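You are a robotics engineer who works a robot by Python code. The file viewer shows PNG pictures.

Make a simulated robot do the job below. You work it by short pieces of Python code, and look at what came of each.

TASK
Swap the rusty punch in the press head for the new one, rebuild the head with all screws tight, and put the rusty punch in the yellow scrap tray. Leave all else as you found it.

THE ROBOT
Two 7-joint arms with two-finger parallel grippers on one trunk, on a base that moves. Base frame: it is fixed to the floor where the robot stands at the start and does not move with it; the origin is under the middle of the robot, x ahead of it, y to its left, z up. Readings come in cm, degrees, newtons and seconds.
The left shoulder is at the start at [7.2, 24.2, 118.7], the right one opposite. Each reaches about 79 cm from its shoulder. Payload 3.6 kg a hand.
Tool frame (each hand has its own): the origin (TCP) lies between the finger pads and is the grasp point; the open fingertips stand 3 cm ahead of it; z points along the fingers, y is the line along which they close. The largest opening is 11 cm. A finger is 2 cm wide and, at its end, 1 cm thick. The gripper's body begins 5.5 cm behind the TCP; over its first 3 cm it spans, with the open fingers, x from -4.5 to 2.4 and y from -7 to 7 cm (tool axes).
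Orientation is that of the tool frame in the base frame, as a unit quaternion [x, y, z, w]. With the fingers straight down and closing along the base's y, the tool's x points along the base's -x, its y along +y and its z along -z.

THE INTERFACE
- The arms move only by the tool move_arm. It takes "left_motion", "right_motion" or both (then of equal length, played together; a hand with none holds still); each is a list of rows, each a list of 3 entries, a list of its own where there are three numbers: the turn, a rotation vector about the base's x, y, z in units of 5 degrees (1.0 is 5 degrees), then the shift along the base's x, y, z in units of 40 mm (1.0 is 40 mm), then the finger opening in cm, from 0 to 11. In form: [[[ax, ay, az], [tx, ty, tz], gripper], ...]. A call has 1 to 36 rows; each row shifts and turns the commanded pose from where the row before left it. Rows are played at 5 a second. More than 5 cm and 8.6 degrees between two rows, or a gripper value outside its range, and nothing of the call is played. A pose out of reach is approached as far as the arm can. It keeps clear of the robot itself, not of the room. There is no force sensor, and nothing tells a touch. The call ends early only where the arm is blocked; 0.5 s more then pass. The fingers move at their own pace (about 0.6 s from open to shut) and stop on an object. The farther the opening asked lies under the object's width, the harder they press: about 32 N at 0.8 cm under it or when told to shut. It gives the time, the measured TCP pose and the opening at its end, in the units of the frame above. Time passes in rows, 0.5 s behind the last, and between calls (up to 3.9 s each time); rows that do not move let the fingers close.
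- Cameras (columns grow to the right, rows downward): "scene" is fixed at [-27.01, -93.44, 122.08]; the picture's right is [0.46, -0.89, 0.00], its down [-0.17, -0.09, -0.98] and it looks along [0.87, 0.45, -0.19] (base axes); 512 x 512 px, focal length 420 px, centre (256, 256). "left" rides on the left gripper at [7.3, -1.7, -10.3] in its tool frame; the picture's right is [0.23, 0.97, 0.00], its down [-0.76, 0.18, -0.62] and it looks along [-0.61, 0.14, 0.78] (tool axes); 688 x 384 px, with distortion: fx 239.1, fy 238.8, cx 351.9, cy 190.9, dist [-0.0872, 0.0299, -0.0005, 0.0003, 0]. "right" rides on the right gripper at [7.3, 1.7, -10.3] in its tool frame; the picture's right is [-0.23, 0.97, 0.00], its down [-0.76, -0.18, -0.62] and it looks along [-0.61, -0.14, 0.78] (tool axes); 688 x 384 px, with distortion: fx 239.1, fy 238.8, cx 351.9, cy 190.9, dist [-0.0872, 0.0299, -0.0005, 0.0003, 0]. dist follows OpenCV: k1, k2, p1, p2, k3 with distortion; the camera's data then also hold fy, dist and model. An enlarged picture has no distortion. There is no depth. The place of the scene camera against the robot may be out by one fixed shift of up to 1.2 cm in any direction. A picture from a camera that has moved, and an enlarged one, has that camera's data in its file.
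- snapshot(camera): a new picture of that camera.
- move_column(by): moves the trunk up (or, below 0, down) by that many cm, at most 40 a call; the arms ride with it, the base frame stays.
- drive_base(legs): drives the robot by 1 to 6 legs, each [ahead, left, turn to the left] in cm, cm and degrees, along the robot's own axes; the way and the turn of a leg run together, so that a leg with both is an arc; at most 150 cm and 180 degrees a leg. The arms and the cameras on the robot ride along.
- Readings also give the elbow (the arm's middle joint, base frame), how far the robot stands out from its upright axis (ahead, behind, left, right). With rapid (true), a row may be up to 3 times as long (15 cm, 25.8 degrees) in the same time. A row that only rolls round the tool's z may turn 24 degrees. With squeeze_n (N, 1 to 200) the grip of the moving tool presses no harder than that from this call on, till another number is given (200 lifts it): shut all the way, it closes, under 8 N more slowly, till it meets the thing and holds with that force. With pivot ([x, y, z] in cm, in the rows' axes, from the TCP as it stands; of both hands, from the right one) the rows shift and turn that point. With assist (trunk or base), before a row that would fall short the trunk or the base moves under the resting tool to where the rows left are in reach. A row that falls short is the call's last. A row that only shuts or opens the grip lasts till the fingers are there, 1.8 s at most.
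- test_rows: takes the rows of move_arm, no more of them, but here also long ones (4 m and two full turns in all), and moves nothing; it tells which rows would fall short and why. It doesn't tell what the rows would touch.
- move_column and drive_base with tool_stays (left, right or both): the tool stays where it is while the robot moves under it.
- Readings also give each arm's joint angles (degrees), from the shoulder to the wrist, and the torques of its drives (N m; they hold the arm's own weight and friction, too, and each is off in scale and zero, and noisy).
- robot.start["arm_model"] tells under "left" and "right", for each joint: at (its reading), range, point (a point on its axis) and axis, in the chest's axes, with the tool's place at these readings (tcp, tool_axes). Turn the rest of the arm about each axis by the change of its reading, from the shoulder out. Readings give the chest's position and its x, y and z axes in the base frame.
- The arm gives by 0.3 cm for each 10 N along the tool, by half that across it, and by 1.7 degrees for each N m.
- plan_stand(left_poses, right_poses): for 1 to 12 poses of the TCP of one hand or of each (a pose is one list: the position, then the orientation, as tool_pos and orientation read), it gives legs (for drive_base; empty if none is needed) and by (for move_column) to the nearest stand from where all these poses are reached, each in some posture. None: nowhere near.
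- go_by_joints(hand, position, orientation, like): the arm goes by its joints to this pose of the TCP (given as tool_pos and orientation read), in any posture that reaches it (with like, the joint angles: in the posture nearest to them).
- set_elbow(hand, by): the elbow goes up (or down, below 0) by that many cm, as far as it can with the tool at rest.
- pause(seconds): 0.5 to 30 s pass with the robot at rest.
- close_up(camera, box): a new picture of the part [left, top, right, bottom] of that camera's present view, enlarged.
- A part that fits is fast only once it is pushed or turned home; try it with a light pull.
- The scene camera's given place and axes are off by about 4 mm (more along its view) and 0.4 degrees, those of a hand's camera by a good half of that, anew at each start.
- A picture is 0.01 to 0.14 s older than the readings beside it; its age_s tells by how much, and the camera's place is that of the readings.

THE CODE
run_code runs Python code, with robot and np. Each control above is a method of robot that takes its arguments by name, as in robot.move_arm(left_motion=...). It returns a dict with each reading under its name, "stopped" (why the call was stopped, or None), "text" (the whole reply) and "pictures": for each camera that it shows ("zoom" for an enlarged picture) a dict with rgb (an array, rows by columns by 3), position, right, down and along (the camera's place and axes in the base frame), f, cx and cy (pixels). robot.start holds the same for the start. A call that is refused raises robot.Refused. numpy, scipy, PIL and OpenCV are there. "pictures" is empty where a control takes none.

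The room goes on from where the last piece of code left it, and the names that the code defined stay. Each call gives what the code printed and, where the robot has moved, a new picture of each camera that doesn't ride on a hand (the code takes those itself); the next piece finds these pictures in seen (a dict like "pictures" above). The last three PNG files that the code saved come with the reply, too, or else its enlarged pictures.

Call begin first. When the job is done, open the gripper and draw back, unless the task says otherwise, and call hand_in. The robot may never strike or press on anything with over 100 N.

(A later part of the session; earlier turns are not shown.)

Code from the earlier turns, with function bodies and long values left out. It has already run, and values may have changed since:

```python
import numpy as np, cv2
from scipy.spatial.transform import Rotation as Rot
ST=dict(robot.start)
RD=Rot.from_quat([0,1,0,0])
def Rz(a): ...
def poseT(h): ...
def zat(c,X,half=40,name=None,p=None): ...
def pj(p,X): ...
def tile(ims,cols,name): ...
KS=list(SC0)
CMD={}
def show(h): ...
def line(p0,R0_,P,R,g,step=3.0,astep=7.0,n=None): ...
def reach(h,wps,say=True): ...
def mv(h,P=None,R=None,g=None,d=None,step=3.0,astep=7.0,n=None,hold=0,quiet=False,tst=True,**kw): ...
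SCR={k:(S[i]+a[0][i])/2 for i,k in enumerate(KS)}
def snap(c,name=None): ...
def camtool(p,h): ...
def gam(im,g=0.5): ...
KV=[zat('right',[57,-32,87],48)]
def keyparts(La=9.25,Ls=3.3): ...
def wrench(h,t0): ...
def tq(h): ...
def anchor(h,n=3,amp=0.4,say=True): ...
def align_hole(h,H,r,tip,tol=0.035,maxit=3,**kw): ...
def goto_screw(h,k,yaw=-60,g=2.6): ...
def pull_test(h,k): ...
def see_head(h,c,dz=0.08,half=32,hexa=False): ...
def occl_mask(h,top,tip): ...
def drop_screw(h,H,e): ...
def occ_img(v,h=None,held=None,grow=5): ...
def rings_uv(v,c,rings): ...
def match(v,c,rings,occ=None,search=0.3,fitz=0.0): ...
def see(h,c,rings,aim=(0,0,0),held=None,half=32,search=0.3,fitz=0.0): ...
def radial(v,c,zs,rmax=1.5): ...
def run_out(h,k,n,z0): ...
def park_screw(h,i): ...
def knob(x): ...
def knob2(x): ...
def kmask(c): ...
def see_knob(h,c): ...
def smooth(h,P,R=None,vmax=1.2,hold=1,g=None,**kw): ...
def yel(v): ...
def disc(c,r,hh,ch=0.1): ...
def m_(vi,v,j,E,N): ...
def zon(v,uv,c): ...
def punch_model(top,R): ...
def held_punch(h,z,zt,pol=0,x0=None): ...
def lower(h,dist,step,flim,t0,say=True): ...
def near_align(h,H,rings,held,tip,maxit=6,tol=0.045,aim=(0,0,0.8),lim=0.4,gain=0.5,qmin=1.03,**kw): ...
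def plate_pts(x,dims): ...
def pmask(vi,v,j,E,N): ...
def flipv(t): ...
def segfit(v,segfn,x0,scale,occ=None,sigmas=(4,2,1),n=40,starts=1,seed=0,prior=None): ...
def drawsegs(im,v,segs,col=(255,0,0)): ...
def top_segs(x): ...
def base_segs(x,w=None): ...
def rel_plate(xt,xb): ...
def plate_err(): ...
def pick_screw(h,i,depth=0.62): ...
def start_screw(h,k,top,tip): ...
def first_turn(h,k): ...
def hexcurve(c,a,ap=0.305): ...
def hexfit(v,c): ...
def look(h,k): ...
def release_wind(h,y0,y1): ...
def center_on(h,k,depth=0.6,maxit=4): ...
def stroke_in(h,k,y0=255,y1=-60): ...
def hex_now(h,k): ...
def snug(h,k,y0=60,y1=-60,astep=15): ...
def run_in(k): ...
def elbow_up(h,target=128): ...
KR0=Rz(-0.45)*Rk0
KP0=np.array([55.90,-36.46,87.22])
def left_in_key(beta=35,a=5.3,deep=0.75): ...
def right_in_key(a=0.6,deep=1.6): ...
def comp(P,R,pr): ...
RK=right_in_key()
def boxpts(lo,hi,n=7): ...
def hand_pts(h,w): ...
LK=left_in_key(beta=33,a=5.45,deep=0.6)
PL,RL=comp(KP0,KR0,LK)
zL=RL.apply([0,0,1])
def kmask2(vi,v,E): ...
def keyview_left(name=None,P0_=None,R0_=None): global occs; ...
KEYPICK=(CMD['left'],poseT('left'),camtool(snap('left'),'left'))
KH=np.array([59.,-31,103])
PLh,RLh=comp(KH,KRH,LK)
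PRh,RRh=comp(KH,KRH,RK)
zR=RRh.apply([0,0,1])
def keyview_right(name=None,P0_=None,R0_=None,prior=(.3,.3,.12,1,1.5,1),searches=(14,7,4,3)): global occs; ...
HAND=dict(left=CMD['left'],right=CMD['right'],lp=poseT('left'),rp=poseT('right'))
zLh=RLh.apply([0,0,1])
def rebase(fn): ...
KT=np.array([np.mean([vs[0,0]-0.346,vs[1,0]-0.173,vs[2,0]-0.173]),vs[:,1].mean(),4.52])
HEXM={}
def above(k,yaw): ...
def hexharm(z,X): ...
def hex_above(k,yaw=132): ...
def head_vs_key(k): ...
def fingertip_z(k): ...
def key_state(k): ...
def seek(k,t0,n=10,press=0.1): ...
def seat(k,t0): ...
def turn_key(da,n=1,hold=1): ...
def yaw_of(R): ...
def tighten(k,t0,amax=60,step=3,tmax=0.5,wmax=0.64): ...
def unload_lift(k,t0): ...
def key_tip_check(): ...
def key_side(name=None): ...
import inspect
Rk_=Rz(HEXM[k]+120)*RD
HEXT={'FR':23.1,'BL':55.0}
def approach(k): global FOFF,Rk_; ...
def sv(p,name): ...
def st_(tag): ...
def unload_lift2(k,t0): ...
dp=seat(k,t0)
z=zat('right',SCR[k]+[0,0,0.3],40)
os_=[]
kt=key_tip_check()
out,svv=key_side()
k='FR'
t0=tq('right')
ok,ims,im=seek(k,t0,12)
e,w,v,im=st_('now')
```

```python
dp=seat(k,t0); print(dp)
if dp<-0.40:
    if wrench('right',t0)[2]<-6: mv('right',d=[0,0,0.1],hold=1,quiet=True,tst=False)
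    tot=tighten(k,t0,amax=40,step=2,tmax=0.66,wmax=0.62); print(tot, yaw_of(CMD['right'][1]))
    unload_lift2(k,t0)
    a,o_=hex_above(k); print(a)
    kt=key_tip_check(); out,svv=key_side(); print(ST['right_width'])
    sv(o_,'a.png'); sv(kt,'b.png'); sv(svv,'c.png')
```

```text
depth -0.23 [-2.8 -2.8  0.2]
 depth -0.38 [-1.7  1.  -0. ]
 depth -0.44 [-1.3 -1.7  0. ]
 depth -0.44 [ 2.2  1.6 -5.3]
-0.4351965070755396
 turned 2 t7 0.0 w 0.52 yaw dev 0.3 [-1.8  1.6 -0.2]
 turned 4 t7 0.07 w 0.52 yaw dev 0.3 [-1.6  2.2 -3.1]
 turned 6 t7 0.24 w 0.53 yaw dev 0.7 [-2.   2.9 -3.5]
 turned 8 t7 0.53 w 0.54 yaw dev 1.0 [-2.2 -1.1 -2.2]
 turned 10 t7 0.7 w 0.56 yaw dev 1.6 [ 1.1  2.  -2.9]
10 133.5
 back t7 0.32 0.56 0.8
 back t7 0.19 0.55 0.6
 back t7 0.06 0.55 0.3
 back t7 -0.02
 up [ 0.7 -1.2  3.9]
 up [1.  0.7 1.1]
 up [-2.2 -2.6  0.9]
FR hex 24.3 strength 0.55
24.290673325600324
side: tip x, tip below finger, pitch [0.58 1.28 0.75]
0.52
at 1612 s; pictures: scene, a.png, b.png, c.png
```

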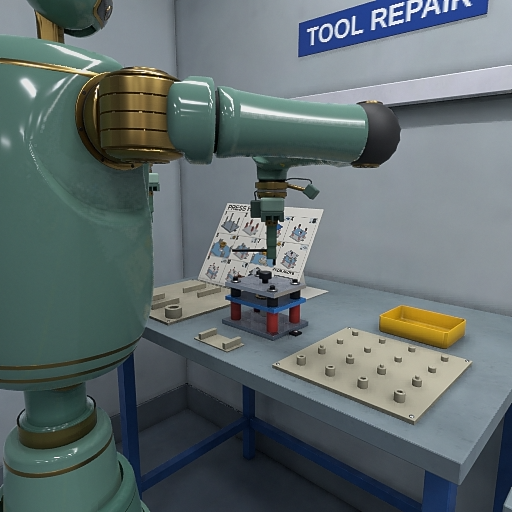

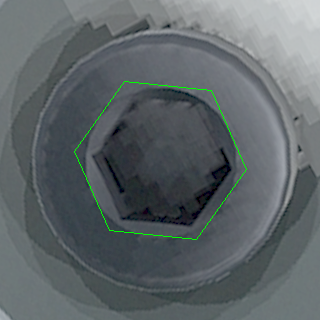

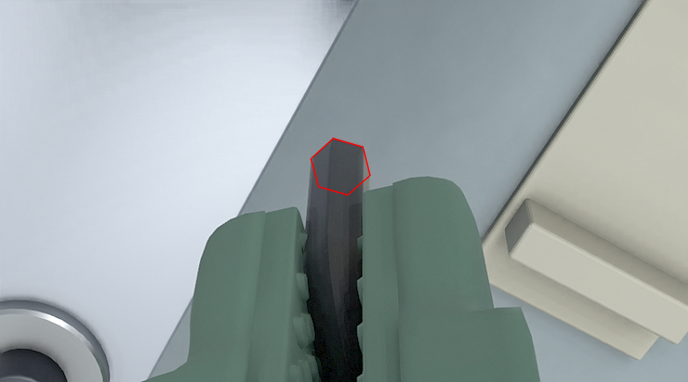

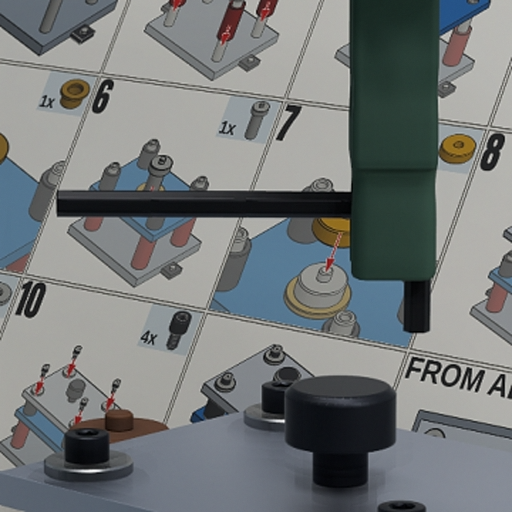

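```python
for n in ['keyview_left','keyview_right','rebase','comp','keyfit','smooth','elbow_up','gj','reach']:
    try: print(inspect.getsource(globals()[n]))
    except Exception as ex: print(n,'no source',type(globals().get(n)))
def pp(x):
    if isinstance(x,Rot): return 'R'+str(x.as_matrix().round(3).tolist())
    if isinstance(x,np.ndarray): return str(x.round(3).tolist())
    if isinstance(x,(tuple,list)): return '('+', '.join(pp(y) for y in x)+')'
    if isinstance(x,dict): return '{'+', '.join(f'{a}: {pp(b)}' for a,b in x.items())+'}'
    return str(x)
for n in ['KH','KRH','PLh','RLh','zLh','PRh','RRh','zR','HAND','LK','RK','PL','RL','zL','KEYPICK','KP0','KR0']:
    print(n,pp(globals()[n]))
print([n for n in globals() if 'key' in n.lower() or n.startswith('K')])
show('left'); show('right')
```

```text
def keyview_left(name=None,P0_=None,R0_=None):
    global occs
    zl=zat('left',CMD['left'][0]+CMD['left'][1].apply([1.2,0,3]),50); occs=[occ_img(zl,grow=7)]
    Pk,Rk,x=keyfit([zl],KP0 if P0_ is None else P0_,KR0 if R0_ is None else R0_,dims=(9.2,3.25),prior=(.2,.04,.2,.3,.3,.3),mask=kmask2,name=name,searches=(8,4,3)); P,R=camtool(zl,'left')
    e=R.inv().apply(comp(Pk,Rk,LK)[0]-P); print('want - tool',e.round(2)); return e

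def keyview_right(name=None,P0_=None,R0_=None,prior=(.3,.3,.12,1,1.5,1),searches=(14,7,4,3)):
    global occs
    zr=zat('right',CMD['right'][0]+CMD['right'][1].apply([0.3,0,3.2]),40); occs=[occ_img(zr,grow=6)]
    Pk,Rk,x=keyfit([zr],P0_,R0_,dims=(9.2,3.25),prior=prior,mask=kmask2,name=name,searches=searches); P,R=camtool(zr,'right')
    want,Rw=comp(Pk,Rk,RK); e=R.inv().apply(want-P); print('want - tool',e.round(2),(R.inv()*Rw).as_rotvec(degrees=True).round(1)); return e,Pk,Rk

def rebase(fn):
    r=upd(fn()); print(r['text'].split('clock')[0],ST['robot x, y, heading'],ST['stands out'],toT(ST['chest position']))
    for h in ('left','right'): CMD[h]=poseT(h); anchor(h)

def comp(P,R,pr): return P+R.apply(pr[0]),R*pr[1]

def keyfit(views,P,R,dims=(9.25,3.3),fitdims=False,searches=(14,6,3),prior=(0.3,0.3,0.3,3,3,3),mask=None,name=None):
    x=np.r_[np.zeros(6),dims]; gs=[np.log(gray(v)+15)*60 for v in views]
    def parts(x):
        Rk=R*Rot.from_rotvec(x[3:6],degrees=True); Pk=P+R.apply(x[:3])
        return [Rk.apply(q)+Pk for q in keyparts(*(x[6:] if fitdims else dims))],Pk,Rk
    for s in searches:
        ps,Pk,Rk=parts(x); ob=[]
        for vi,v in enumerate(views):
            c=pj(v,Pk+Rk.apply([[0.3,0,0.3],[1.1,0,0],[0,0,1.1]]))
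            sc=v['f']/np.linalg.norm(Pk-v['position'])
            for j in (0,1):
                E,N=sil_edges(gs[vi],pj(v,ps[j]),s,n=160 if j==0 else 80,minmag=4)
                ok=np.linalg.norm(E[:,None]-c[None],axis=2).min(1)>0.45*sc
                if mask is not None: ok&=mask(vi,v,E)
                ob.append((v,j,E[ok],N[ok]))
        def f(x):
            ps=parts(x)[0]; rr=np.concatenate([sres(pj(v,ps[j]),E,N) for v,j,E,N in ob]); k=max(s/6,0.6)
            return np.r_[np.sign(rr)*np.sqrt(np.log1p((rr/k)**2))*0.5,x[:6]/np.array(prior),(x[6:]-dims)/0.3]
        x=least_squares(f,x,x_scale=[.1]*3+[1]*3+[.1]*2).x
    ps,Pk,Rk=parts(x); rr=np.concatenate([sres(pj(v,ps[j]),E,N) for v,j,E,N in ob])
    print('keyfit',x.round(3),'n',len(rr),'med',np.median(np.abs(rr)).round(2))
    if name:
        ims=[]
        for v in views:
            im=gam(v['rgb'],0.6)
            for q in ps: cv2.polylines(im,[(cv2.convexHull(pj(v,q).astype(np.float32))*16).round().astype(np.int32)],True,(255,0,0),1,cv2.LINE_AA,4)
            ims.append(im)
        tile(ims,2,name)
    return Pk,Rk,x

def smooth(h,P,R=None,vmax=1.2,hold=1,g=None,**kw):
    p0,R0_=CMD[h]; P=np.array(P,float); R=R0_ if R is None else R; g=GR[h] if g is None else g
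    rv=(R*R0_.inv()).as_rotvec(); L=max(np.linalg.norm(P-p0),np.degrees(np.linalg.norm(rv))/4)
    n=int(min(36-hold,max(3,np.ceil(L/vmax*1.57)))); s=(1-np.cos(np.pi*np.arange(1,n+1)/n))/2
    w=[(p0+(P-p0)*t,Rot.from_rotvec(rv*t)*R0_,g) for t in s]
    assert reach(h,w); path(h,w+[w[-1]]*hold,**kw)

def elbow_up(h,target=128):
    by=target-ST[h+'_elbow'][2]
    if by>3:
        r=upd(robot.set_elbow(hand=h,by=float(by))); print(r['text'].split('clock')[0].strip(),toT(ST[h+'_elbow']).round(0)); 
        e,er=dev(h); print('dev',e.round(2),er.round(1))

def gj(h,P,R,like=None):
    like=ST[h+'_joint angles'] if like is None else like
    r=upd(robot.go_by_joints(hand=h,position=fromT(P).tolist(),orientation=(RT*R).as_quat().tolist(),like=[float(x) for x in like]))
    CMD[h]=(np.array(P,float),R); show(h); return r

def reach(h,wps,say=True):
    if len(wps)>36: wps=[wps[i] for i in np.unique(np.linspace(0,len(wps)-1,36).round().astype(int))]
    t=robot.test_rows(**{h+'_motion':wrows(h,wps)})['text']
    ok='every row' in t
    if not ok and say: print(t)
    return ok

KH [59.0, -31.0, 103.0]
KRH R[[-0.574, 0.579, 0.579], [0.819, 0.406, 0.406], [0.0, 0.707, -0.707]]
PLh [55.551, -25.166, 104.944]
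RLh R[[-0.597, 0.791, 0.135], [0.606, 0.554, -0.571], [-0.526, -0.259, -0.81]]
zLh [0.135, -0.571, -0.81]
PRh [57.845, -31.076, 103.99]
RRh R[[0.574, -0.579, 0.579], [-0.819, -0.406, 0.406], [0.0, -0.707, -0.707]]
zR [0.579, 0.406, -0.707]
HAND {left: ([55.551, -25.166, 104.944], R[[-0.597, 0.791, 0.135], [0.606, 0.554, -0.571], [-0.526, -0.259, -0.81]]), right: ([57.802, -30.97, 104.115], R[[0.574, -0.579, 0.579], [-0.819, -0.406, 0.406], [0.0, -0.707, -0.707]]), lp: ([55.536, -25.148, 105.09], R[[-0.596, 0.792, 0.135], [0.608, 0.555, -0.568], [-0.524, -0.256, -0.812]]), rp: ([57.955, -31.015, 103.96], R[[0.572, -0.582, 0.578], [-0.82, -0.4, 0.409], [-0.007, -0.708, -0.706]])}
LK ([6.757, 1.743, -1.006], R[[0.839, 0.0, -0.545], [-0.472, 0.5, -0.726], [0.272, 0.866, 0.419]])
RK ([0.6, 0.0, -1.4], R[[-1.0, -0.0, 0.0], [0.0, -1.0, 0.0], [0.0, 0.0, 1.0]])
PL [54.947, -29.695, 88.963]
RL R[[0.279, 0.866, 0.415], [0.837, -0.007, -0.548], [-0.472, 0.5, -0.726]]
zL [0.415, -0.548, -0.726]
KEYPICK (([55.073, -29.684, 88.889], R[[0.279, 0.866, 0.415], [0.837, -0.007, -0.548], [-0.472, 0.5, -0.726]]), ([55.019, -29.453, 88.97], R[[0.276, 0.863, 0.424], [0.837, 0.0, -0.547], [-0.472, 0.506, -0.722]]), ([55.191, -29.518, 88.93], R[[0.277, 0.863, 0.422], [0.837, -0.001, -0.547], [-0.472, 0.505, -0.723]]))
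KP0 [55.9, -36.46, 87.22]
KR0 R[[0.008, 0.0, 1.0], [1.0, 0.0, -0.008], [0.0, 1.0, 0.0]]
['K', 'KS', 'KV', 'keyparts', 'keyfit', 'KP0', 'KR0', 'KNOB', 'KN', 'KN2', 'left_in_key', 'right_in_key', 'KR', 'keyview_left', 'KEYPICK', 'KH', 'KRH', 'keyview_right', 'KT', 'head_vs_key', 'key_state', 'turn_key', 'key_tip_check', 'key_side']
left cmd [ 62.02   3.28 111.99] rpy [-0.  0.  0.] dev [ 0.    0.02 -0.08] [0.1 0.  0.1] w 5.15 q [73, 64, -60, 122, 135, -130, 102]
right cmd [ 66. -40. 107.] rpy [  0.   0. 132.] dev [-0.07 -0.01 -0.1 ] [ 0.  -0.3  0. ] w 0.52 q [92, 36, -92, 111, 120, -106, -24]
at 1612 s; pictures: none, as the robot has not moved
```

```python
mv('right',[66,-37,109],Rz(125)*RD,quiet=True)
rebase(lambda:robot.drive_base(legs=[[-12,0,0]]))
mv('right',[54,-36,108],Rz(125)*RD); mv('left',[50,-2,112],RD)
print('right ok',reach('right',line(*CMD['right'],HAND['right'][0],HAND['right'][1],0,3,7,None)))
w1=line(*CMD['left'],np.array([52,-12,114.]),Rz(-60)*RD,1.8,3,7,None)
w2=line(np.array([52,-12,114.]),Rz(-60)*RD,PLh-6*zLh,RLh,1.8,3,7,None)
w3=line(PLh-6*zLh,RLh,PLh,RLh,1.8,3,7,None)
print(len(w1),len(w2),'left ok',reach('left',w1+w2+w3))
print(yaw_of(RLh),yaw_of(RL),yaw_of(RRh))
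```

```text
[4.53, -29.0, -14.6] [48.3, 31.7, 58.5, 43.8] [ 14.5489666  -26.95789997 128.63      ]
anchor left [-0.11 -0.04  0.12] [-0.04 -0.11  0.01] sd [0.05 0.09 0.07]
anchor right [-0.07  0.    0.03] [0.01 0.03 0.05] sd [0.11 0.08 0.06]
right cmd [ 54. -36. 108.] rpy [  0.   0. 125.] dev [ 0.03 -0.   -0.09] [-0.1 -0.2 -0.2] w 0.52 q [95, 29, -94, 107, 122, -105, -14]
left cmd [ 50.  -2. 112.] rpy [-0.  0.  0.] dev [ 0.08 -0.06  0.01] [ 0.1 -0.1  0.1] w 5.15 q [78, 56, -66, 123, 136, -131, 112]
right ok True
9 6 left ok True
-45.458959215444324 -108.4388103953638 125.00000000000001
at 1622 s; pictures: scene
```

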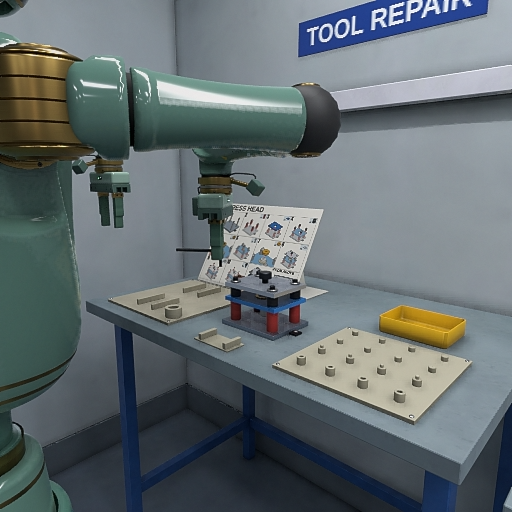

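```python
smooth('right',HAND['right'][0],HAND['right'][1],vmax=2.0); show('right')
mv('left',g=1.8,hold=1,quiet=True)
mv('left',PLh-9*zLh+[0,2,0],RLh,step=2.5,astep=6,quiet=True)
mv('left',PLh-6*zLh,RLh,step=1.5,hold=1)
anchor('right',n=2,amp=0.3); anchor('left',n=2,amp=0.3)
pl=snap('left'); pr=snap('right'); sv(gam(pl['rgb'],0.7),'a.png'); sv(gam(pr['rgb'],0.7),'b.png')
zat('scene',KH+[-3,4,3],60,'c.png');
```

```text
right cmd [ 57.8  -30.97 104.11] rpy [-45.   0. 125.] dev [ 0.    0.06 -0.02] [ 0.2  0.2 -0.3] w 0.52 q [70, 36, -86, 121, 53, -75, -11]
left cmd [ 54.74 -21.74 109.8 ] rpy [-17.7 -31.7 -45.5] dev [-0.08 -0.04  0.27] [ 0.  -0.2  0.2] w 1.78 q [49, 26, -40, 116, 103, -111, 50]
anchor right [-0.01  0.02 -0.03] [ 0.13  0.19 -0.14] sd [0.07 0.08 0.06]
anchor left [-0.12 -0.02  0.04] [ 0.03 -0.24  0.12] sd [0.06 0.06 0.07]
at 1633 s; pictures: scene, a.png, b.png, c.png
```

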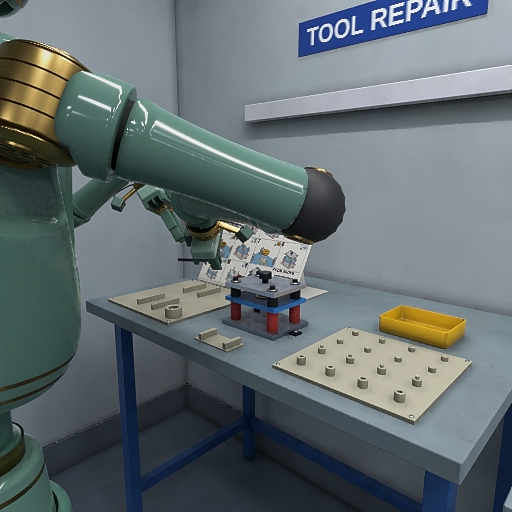

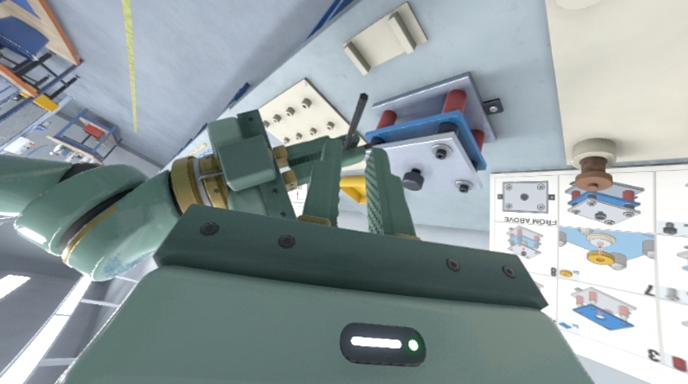

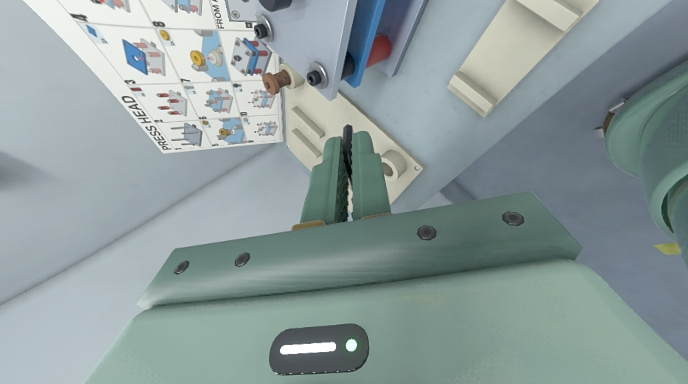

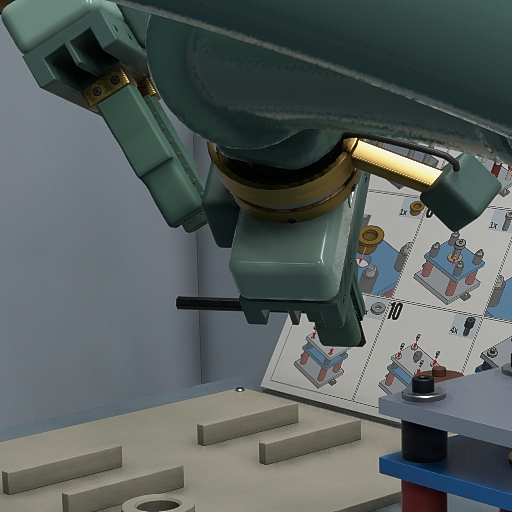

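```python
Pr,Rr=CMD['right']
KHn=Pr+Rr.apply([0.59,0,1.26]); KRn=Rr*RK[1].inv(); print(KHn,KH)
Pw,Rw=comp(KHn,KRn,LK); print(Pw,PLh)
mv('left',Pw-2.2*zLh,Rw,step=1.0,hold=1)
e=keyview_left('a.png',KHn,KRn)
zat('scene',KH+[-3,4,2],40,'c.png');
```

```text
[ 58.85617514 -30.92277446 103.19338638] [ 59. -31. 103.]
[ 55.42852664 -25.08472902 105.16283004] [ 55.55100738 -25.16607354 104.94422455]
left cmd [ 55.13 -23.83 106.95] rpy [-17.8 -31.5 -45.6] dev [ 0.05  0.11 -0.08] [0.2 0.2 0.1] w 1.78 q [46, 21, -41, 112, 97, -110, 46]
keyfit [-1.68e-01  2.00e-03  2.26e-01 -2.80e-02  3.16e-01 -2.75e-01  9.20e+00
  3.25e+00] n 102 med 2.07
want - tool [-0.19  0.02  2.31]
at 1634 s; pictures: scene, a.png, c.png
```

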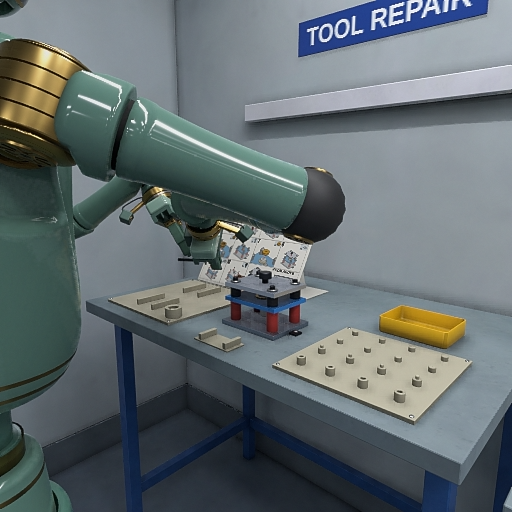

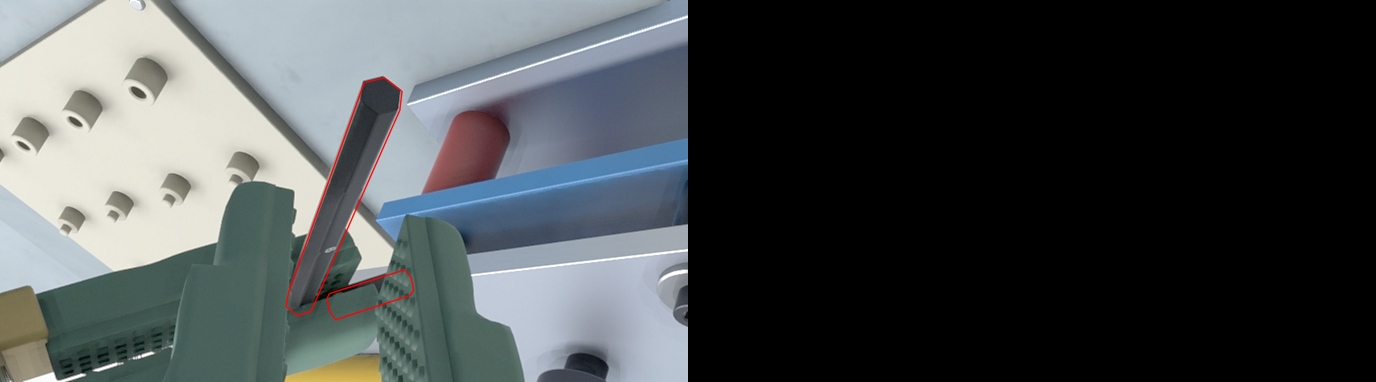

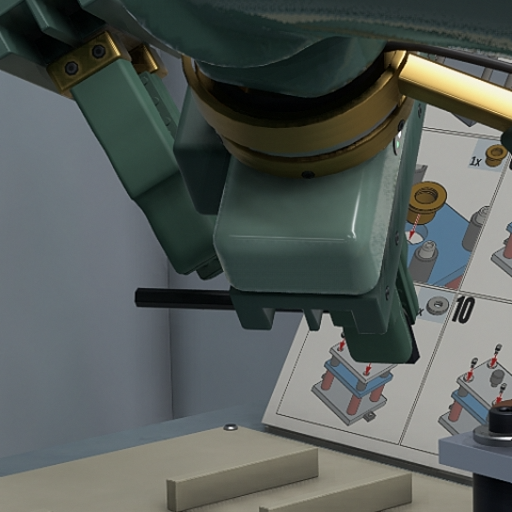

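```python
mv('left',Pw+Rw.apply([-0.1,0,0.05]),Rw,step=0.7,hold=1)
def longleg_left(Pk,Rk,name=None):
    zl=zat('left',CMD['left'][0]+CMD['left'][1].apply([1.2,0,3]),50)
    P,R=camtool(zl,'left'); im=gam(zl['rgb'],0.6)
    Pn,Rn=P+R.apply(-LK[1].inv().apply(LK[0])),R*LK[1].inv()
    for q in keyparts(9.2,3.25): cv2.polylines(im,[(cv2.convexHull(pj(zl,Rn.apply(q)+Pn).astype(np.float32))*16).round().astype(np.int32)],True,(0,255,0),1,cv2.LINE_AA,4)
    if name: sv(im,name)
    return zl
longleg_left(KHn,KRn,'b.png')
e=keyview_left('a.png',KHn,KRn)
zat('scene',KH+[-3,4,2],30,'c.png');
```

```text
left cmd [ 55.49 -25.17 105.17] rpy [-17.8 -31.5 -45.6] dev [-0.12  0.07  0.04] [0.2 0.2 0.1] w 1.78 q [44, 19, -42, 110, 93, -108, 44]
keyfit [-0.31   0.028  0.125 -0.096  0.261 -0.143  9.2    3.25 ] n 98 med 0.36
want - tool [-0.1   0.08  0.16]
at 1636 s; pictures: scene, b.png, a.png, c.png
```

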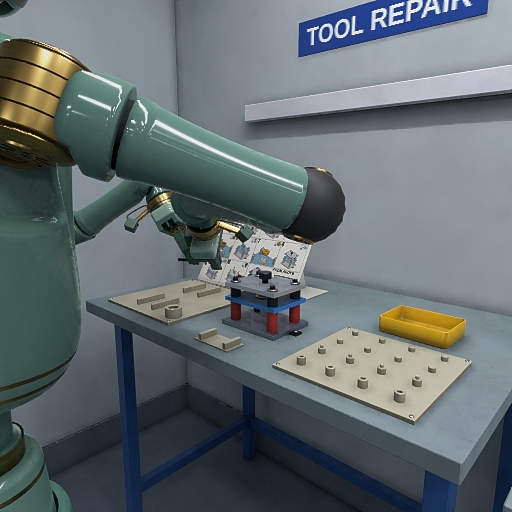

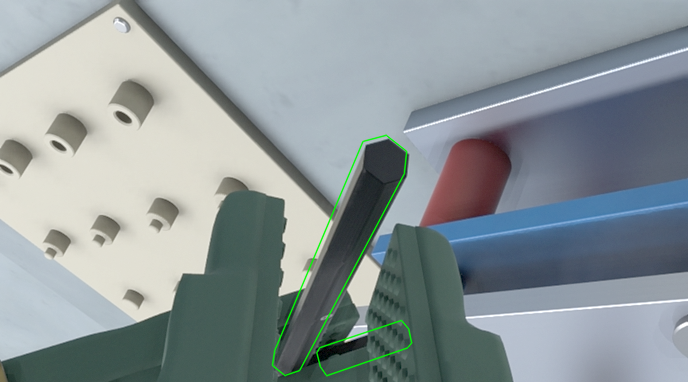

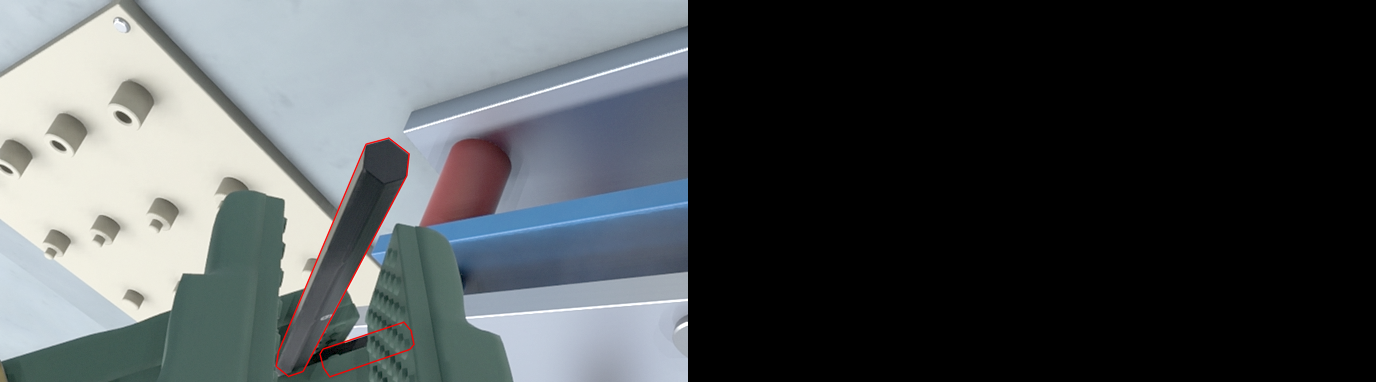

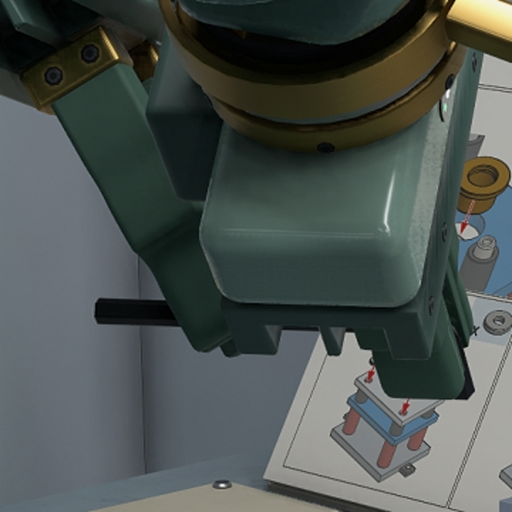

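```python
mv('left',d=Rw.apply([-0.05,0.04,0.1]),n=2,hold=1,quiet=True,tst=False)
tl=tq('left'); tr=tq('right')
mv('left',g=0.9,hold=1,quiet=True)
mv('left',g=0,hold=3,squeeze_n=200)
print(ST['left_width'],ST['right_width'],wrench('left',tl),wrench('right',tr))
longleg_left(KHn,KRn,'b.png');
```

```text
left cmd [ 55.57 -25.24 105.11] rpy [-17.8 -31.5 -45.6] dev [ 0.02 -0.02  0.06] [-0.1 -0.   0.2] w 0.53 q [44, 19, -42, 110, 92, -107, 43]
0.53 0.52 [-2.2   1.1  -0.4  -0.17 -0.27  0.11] [ 1.5   2.8  -0.5  -0.24  0.11 -0.17]
at 1639 s; pictures: scene, b.png
```

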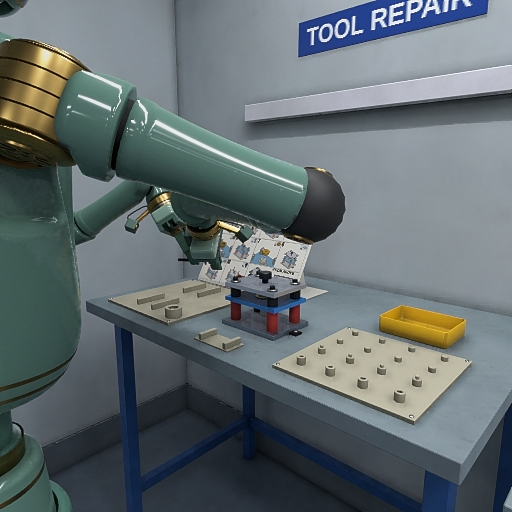

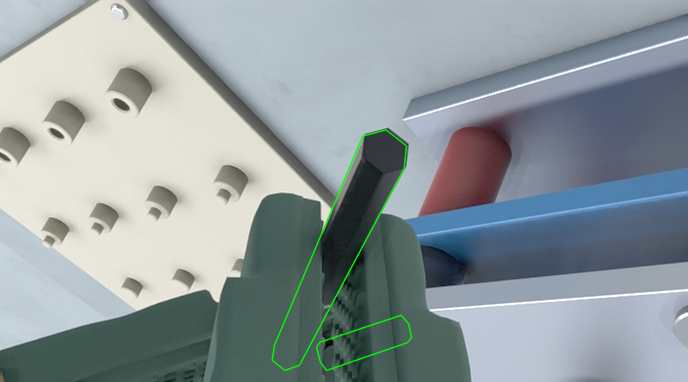

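```python
mv('right',g=2.0,hold=2,quiet=True)
mv('right',d=-5*zR,step=1.0,hold=0,quiet=True)
mv('right',[53,-50,112],Rz(90)*RD,step=2.5,astep=6)
print(ST['left_width'])
longleg_left(KHn,KRn,'b.png')
zat('scene',KH+[-3,4,2],30,'c.png');
```

```text
right cmd [ 53. -50. 112.] rpy [ 0.  0. 90.] dev [ 0.14 -0.01 -0.1 ] [ 0.2 -0.1  0. ] w 2.05 q [98, 54, -91, 116, 130, -111, 9]
0.53
at 1643 s; pictures: scene, b.png, c.png
```

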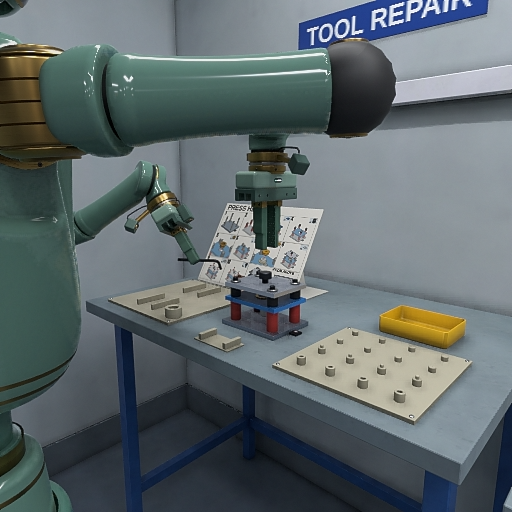

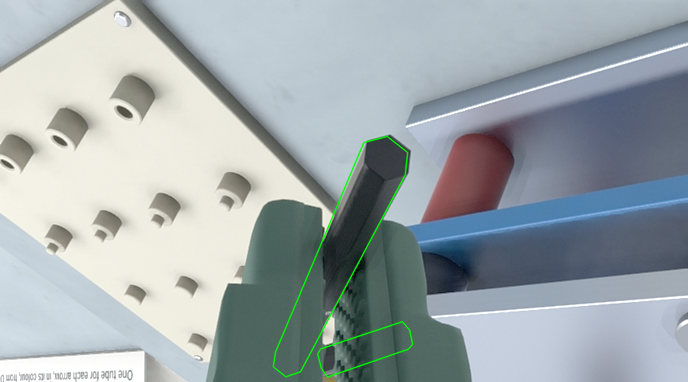

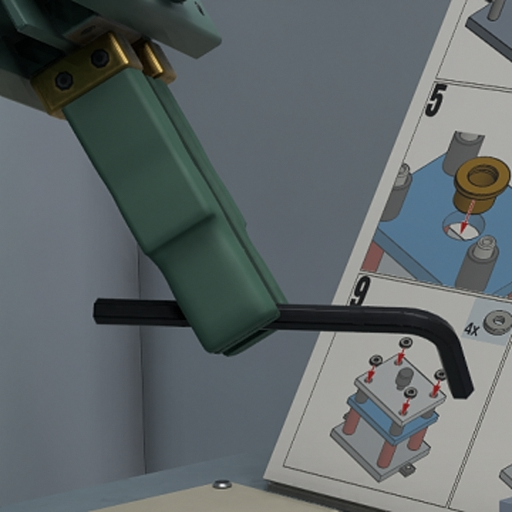

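```python
print(pp(KS) if not isinstance(KS,(dict,list)) else type(KS), type(KV))
PLp=KEYPICK[0][0]+np.array([0.03,0.18,0.05])
mv('left',[55,-27,106],step=1.5,quiet=True)
smooth('left',PLp+[0,0,12],RL,vmax=2.0)
smooth('left',PLp+[0,0,4],RL,vmax=1.5); show('left')
anchor('left',n=2,amp=0.3)
zl=longleg_left(KP0,KR0)
zl=zat('left',KP0+[0,5,0],70); im=gam(zl['rgb'],0.7)
for q in keyparts(9.2,3.25): cv2.polylines(im,[(cv2.convexHull(pj(zl,KR0.apply(q)+KP0).astype(np.float32))*16).round().astype(np.int32)],True,(255,0,0),1,cv2.LINE_AA,4)
sv(im,'a.png')
zr=zat('right',KP0+[0,4,0],60); im=gam(zr['rgb'],0.7)
for q in keyparts(9.2,3.25): cv2.polylines(im,[(cv2.convexHull(pj(zr,KR0.apply(q)+KP0).astype(np.float32))*16).round().astype(np.int32)],True,(255,0,0),1,cv2.LINE_AA,4)
sv(im,'b.png')
v=zat('scene',KP0+[0,4,1.5],36); im=v['rgb'].copy()
for q in keyparts(9.2,3.25): cv2.polylines(im,[(cv2.convexHull(pj(v,KR0.apply(q)+KP0).astype(np.float32))*16).round().astype(np.int32)],True,(255,0,0),1,cv2.LINE_AA,4)
sv(im,'c.png')
```

```text
<class 'list'> <class 'list'>
left cmd [ 55.1  -29.5   92.94] rpy [  34.5  -28.1 -108.4] dev [0.09 0.01 0.01] [-0.   0.1 -0.2] w 0.53 q [31, 18, -55, 105, 48, -72, -20]
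anchor left [0.02 0.06 0.04] [-0.02  0.17 -0.16] sd [0.05 0.06 0.03]
at 1652 s; pictures: scene, a.png, b.png, c.png
```

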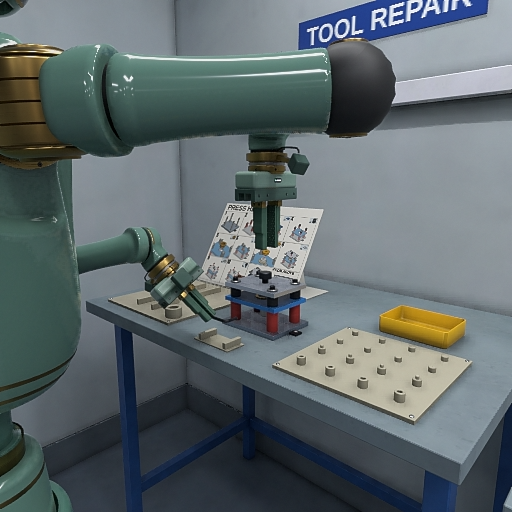

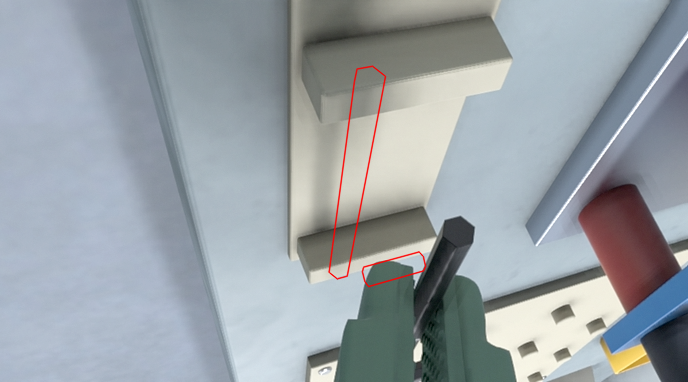

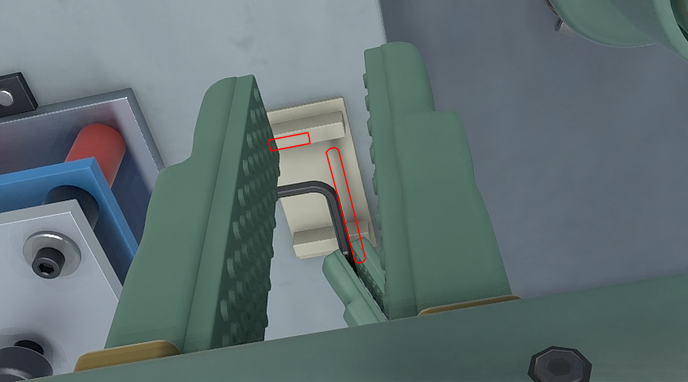

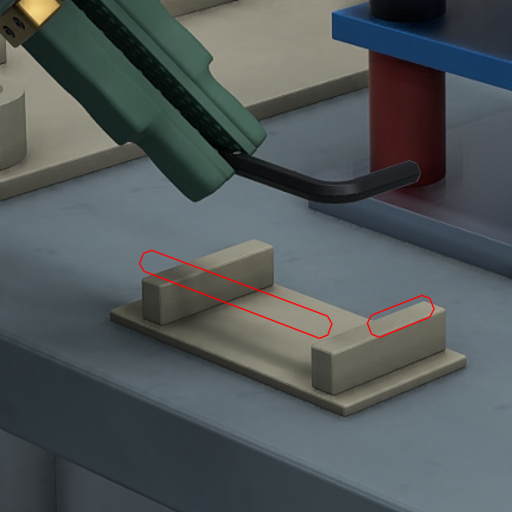

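```python
def ovl(v,P,R,col,im=None):
    im=v['rgb'].copy() if im is None else im
    for q in keyparts(9.2,3.25): cv2.polylines(im,[(cv2.convexHull(pj(v,R.apply(q)+P).astype(np.float32))*16).round().astype(np.int32)],True,col,1,cv2.LINE_AA,4)
    return im
mv('left',PLp+[0,0,1.0],step=0.8,hold=1)
def held_key():
    P,R=poseT('left'); return P+R.apply(-LK[1].inv().apply(LK[0])),R*LK[1].inv()
Pn,Rn=held_key(); print(Pn-KP0,(Rn*KR0.inv()).as_rotvec(degrees=True))
v=zat('scene',KP0+[0,4,1.0],30); sv(ovl(v,Pn,Rn,(0,255,0),ovl(v,KP0,KR0,(255,0,0))),'c.png')
zl=zat('left',KP0+[0,6,0.5],60); sv(ovl(zl,Pn,Rn,(0,255,0),ovl(zl,KP0,KR0,(255,0,0),gam(zl['rgb'],0.7))),'a.png')
mv('right',g=6,hold=1,quiet=True)
zr=zat('right',KP0+[0,4,0],36); sv(ovl(zr,Pn,Rn,(0,255,0),ovl(zr,KP0,KR0,(255,0,0),gam(zr['rgb'],0.7))),'b.png')
```

```text
left cmd [ 55.1  -29.5   89.94] rpy [  34.4  -28.2 -108.5] dev [ 0.17 -0.01 -0.06] [ 0.  -0.  -0.1] w 0.53 q [28, 17, -55, 100, 45, -66, -24]
[0.29438879 0.18102327 0.91612437] [-0.01408583  0.14632501 -0.22367856]
at 1654 s; pictures: scene, c.png, a.png, b.png
```

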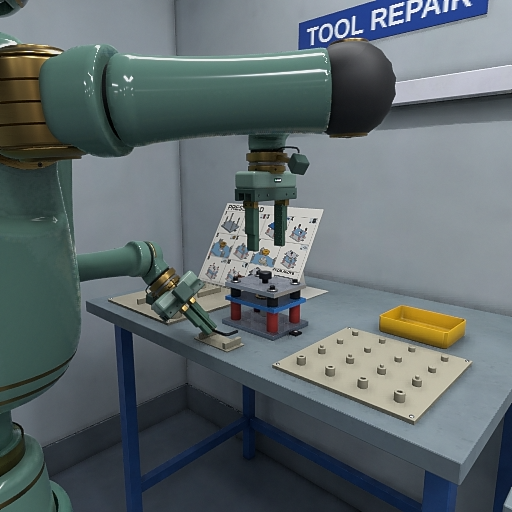

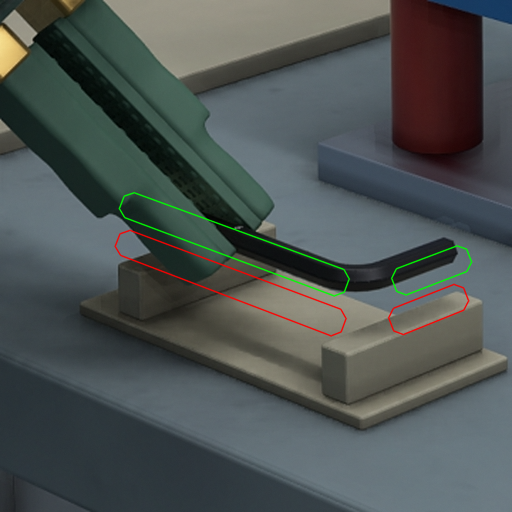

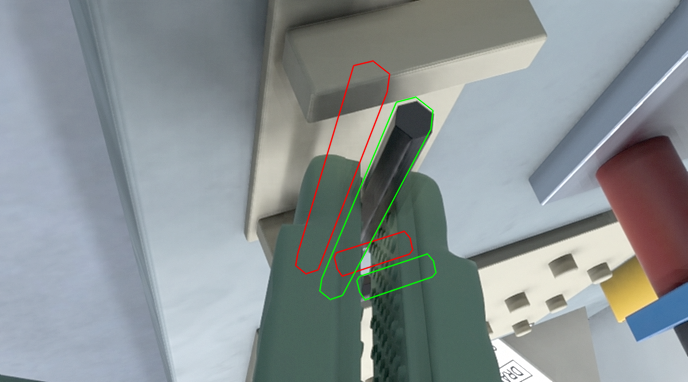

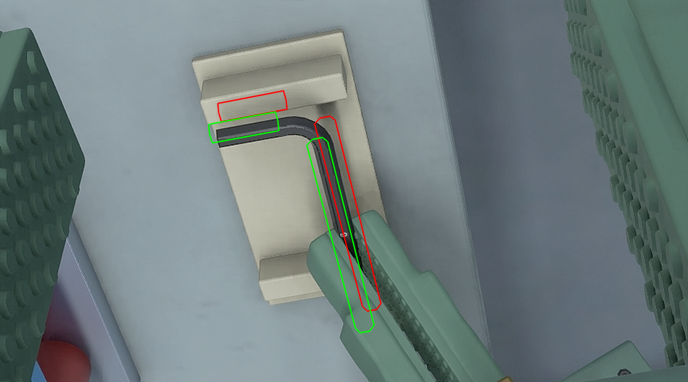

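```python
mv('left',d=[-0.03,-0.25,-0.3],n=2,hold=1,quiet=True,tst=False)
mv('left',d=[0,0,-0.2],n=1,hold=1,quiet=True,tst=False)
tl=tq('left')
hit=lower('left',0.7,0.1,2.5,tl); print(hit)
Pn,Rn=held_key(); print(Pn-KP0)
v=zat('scene',KP0+[0,4,0.5],26); sv(v,'c.png')
zl=zat('left',KP0+[0,7,0.3],40); sv(ovl(zl,KP0,KR0,(255,0,0),gam(zl['rgb'],0.7)),'a.png')
zr=zat('right',KP0+[0,4,0],30); sv(ovl(zr,KP0,KR0,(255,0,0),gam(zr['rgb'],0.7)),'b.png')
```

```text
z 89.34 [ 1.6  -1.5   1.1   0.34  0.39 -0.04] [ 0.06 -0.01 -0.1 ]
  z 89.24 [ 0.3  -0.2   1.    0.14  0.21 -0.02] [ 0.06 -0.02  0.02]
  z 89.14 [ 0.8  -0.2  -0.3   0.    0.08 -0.07] [ 0.05 -0.1   0.07]
  z 89.04 [ 3.2  -1.3   0.3   0.15  0.52 -0.44] [ 0.01 -0.02 -0.13]
  z 88.94 [ 0.7   0.5   0.4   0.04  0.29 -0.15] [-0.01  0.02 -0.07]
  z 88.84 [-1.9   0.9   1.9   0.22  0.01  0.24] [ 0.04 -0.05 -0.03]
  z 88.74 [-0.9   0.4   0.    0.06  0.11 -0.01] [ 0.01 -0.11  0.06]
False
[ 0.10723144 -0.1717309  -0.15070858]
at 1659 s; pictures: scene, c.png, a.png, b.png
```

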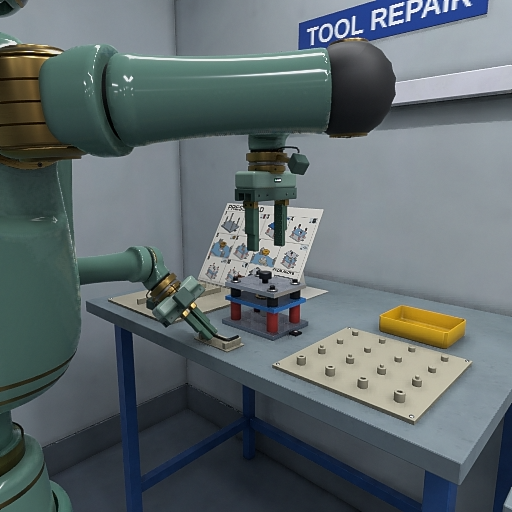

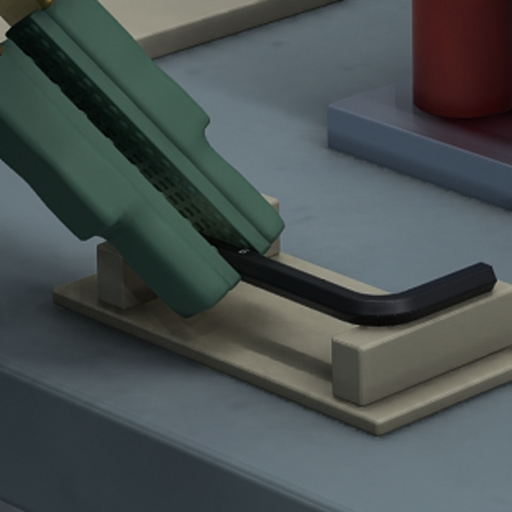

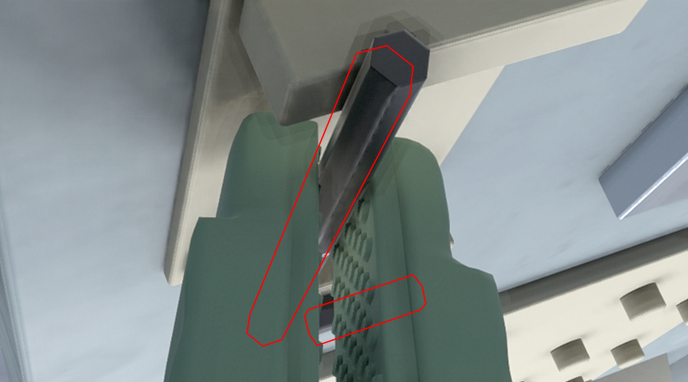

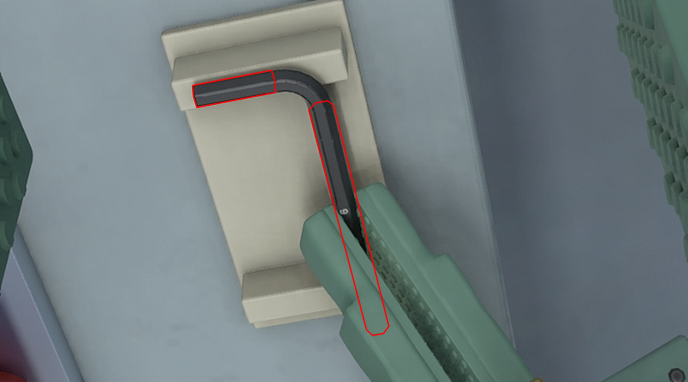

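```python
hit=lower('left',0.24,0.08,2.0,tl); print(hit)
v=zat('scene',KP0+[0,3,0.0],20); sv(v,'c.png')
zl=zat('left',KP0+[0,7,0.3],40); sv(gam(zl['rgb'],0.7),'a.png')
```

```text
z 88.66 [-1.5   0.5  -1.2   0.24  0.07  0.16] [-0.03 -0.06  0.2 ]
  z 88.58 [-3.6   3.   -3.6  -0.23 -0.27  0.12] [-0.04 -0.06  0.28]
True
at 1660 s; pictures: scene, c.png, a.png
```

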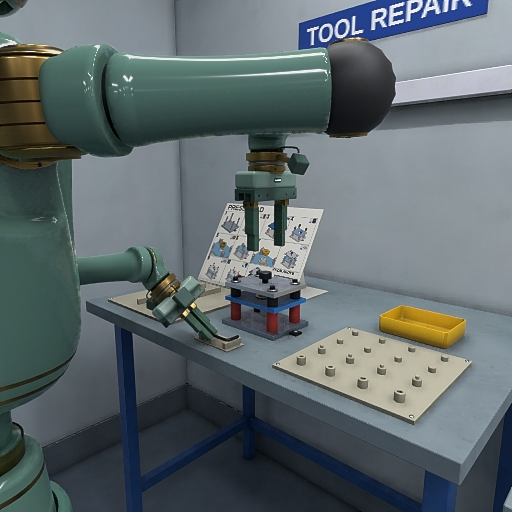

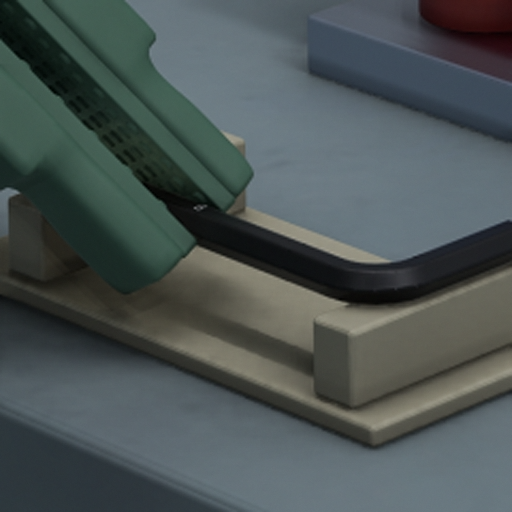

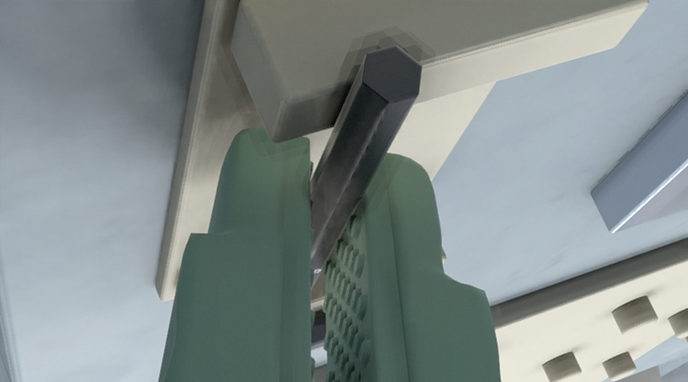

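```python
mv('left',d=[0,0,0.15],n=1,hold=1,quiet=True,tst=False)
mv('left',g=1.3,hold=3,quiet=True); print(ST['left_width'],wrench('left',tl))
mv('left',d=-1.5*zL,step=0.4,hold=0,quiet=True)
mv('left',d=-3.5*zL,step=0.9,hold=1,quiet=True)
v=zat('scene',KP0+[0,4,0.5],26); sv(v,'c.png')
zl=zat('left',KP0+[0,5,0.3],50); sv(ovl(zl,KP0,KR0,(255,0,0),gam(zl['rgb'],0.7)),'a.png')
zr=zat('right',KP0+[0,4,0],30); sv(ovl(zr,KP0,KR0,(255,0,0),gam(zr['rgb'],0.7)),'b.png')
```

```text
1.27 [-2.   -1.   -2.3   0.01  0.01  0.03]
at 1664 s; pictures: scene, c.png, a.png, b.png
```

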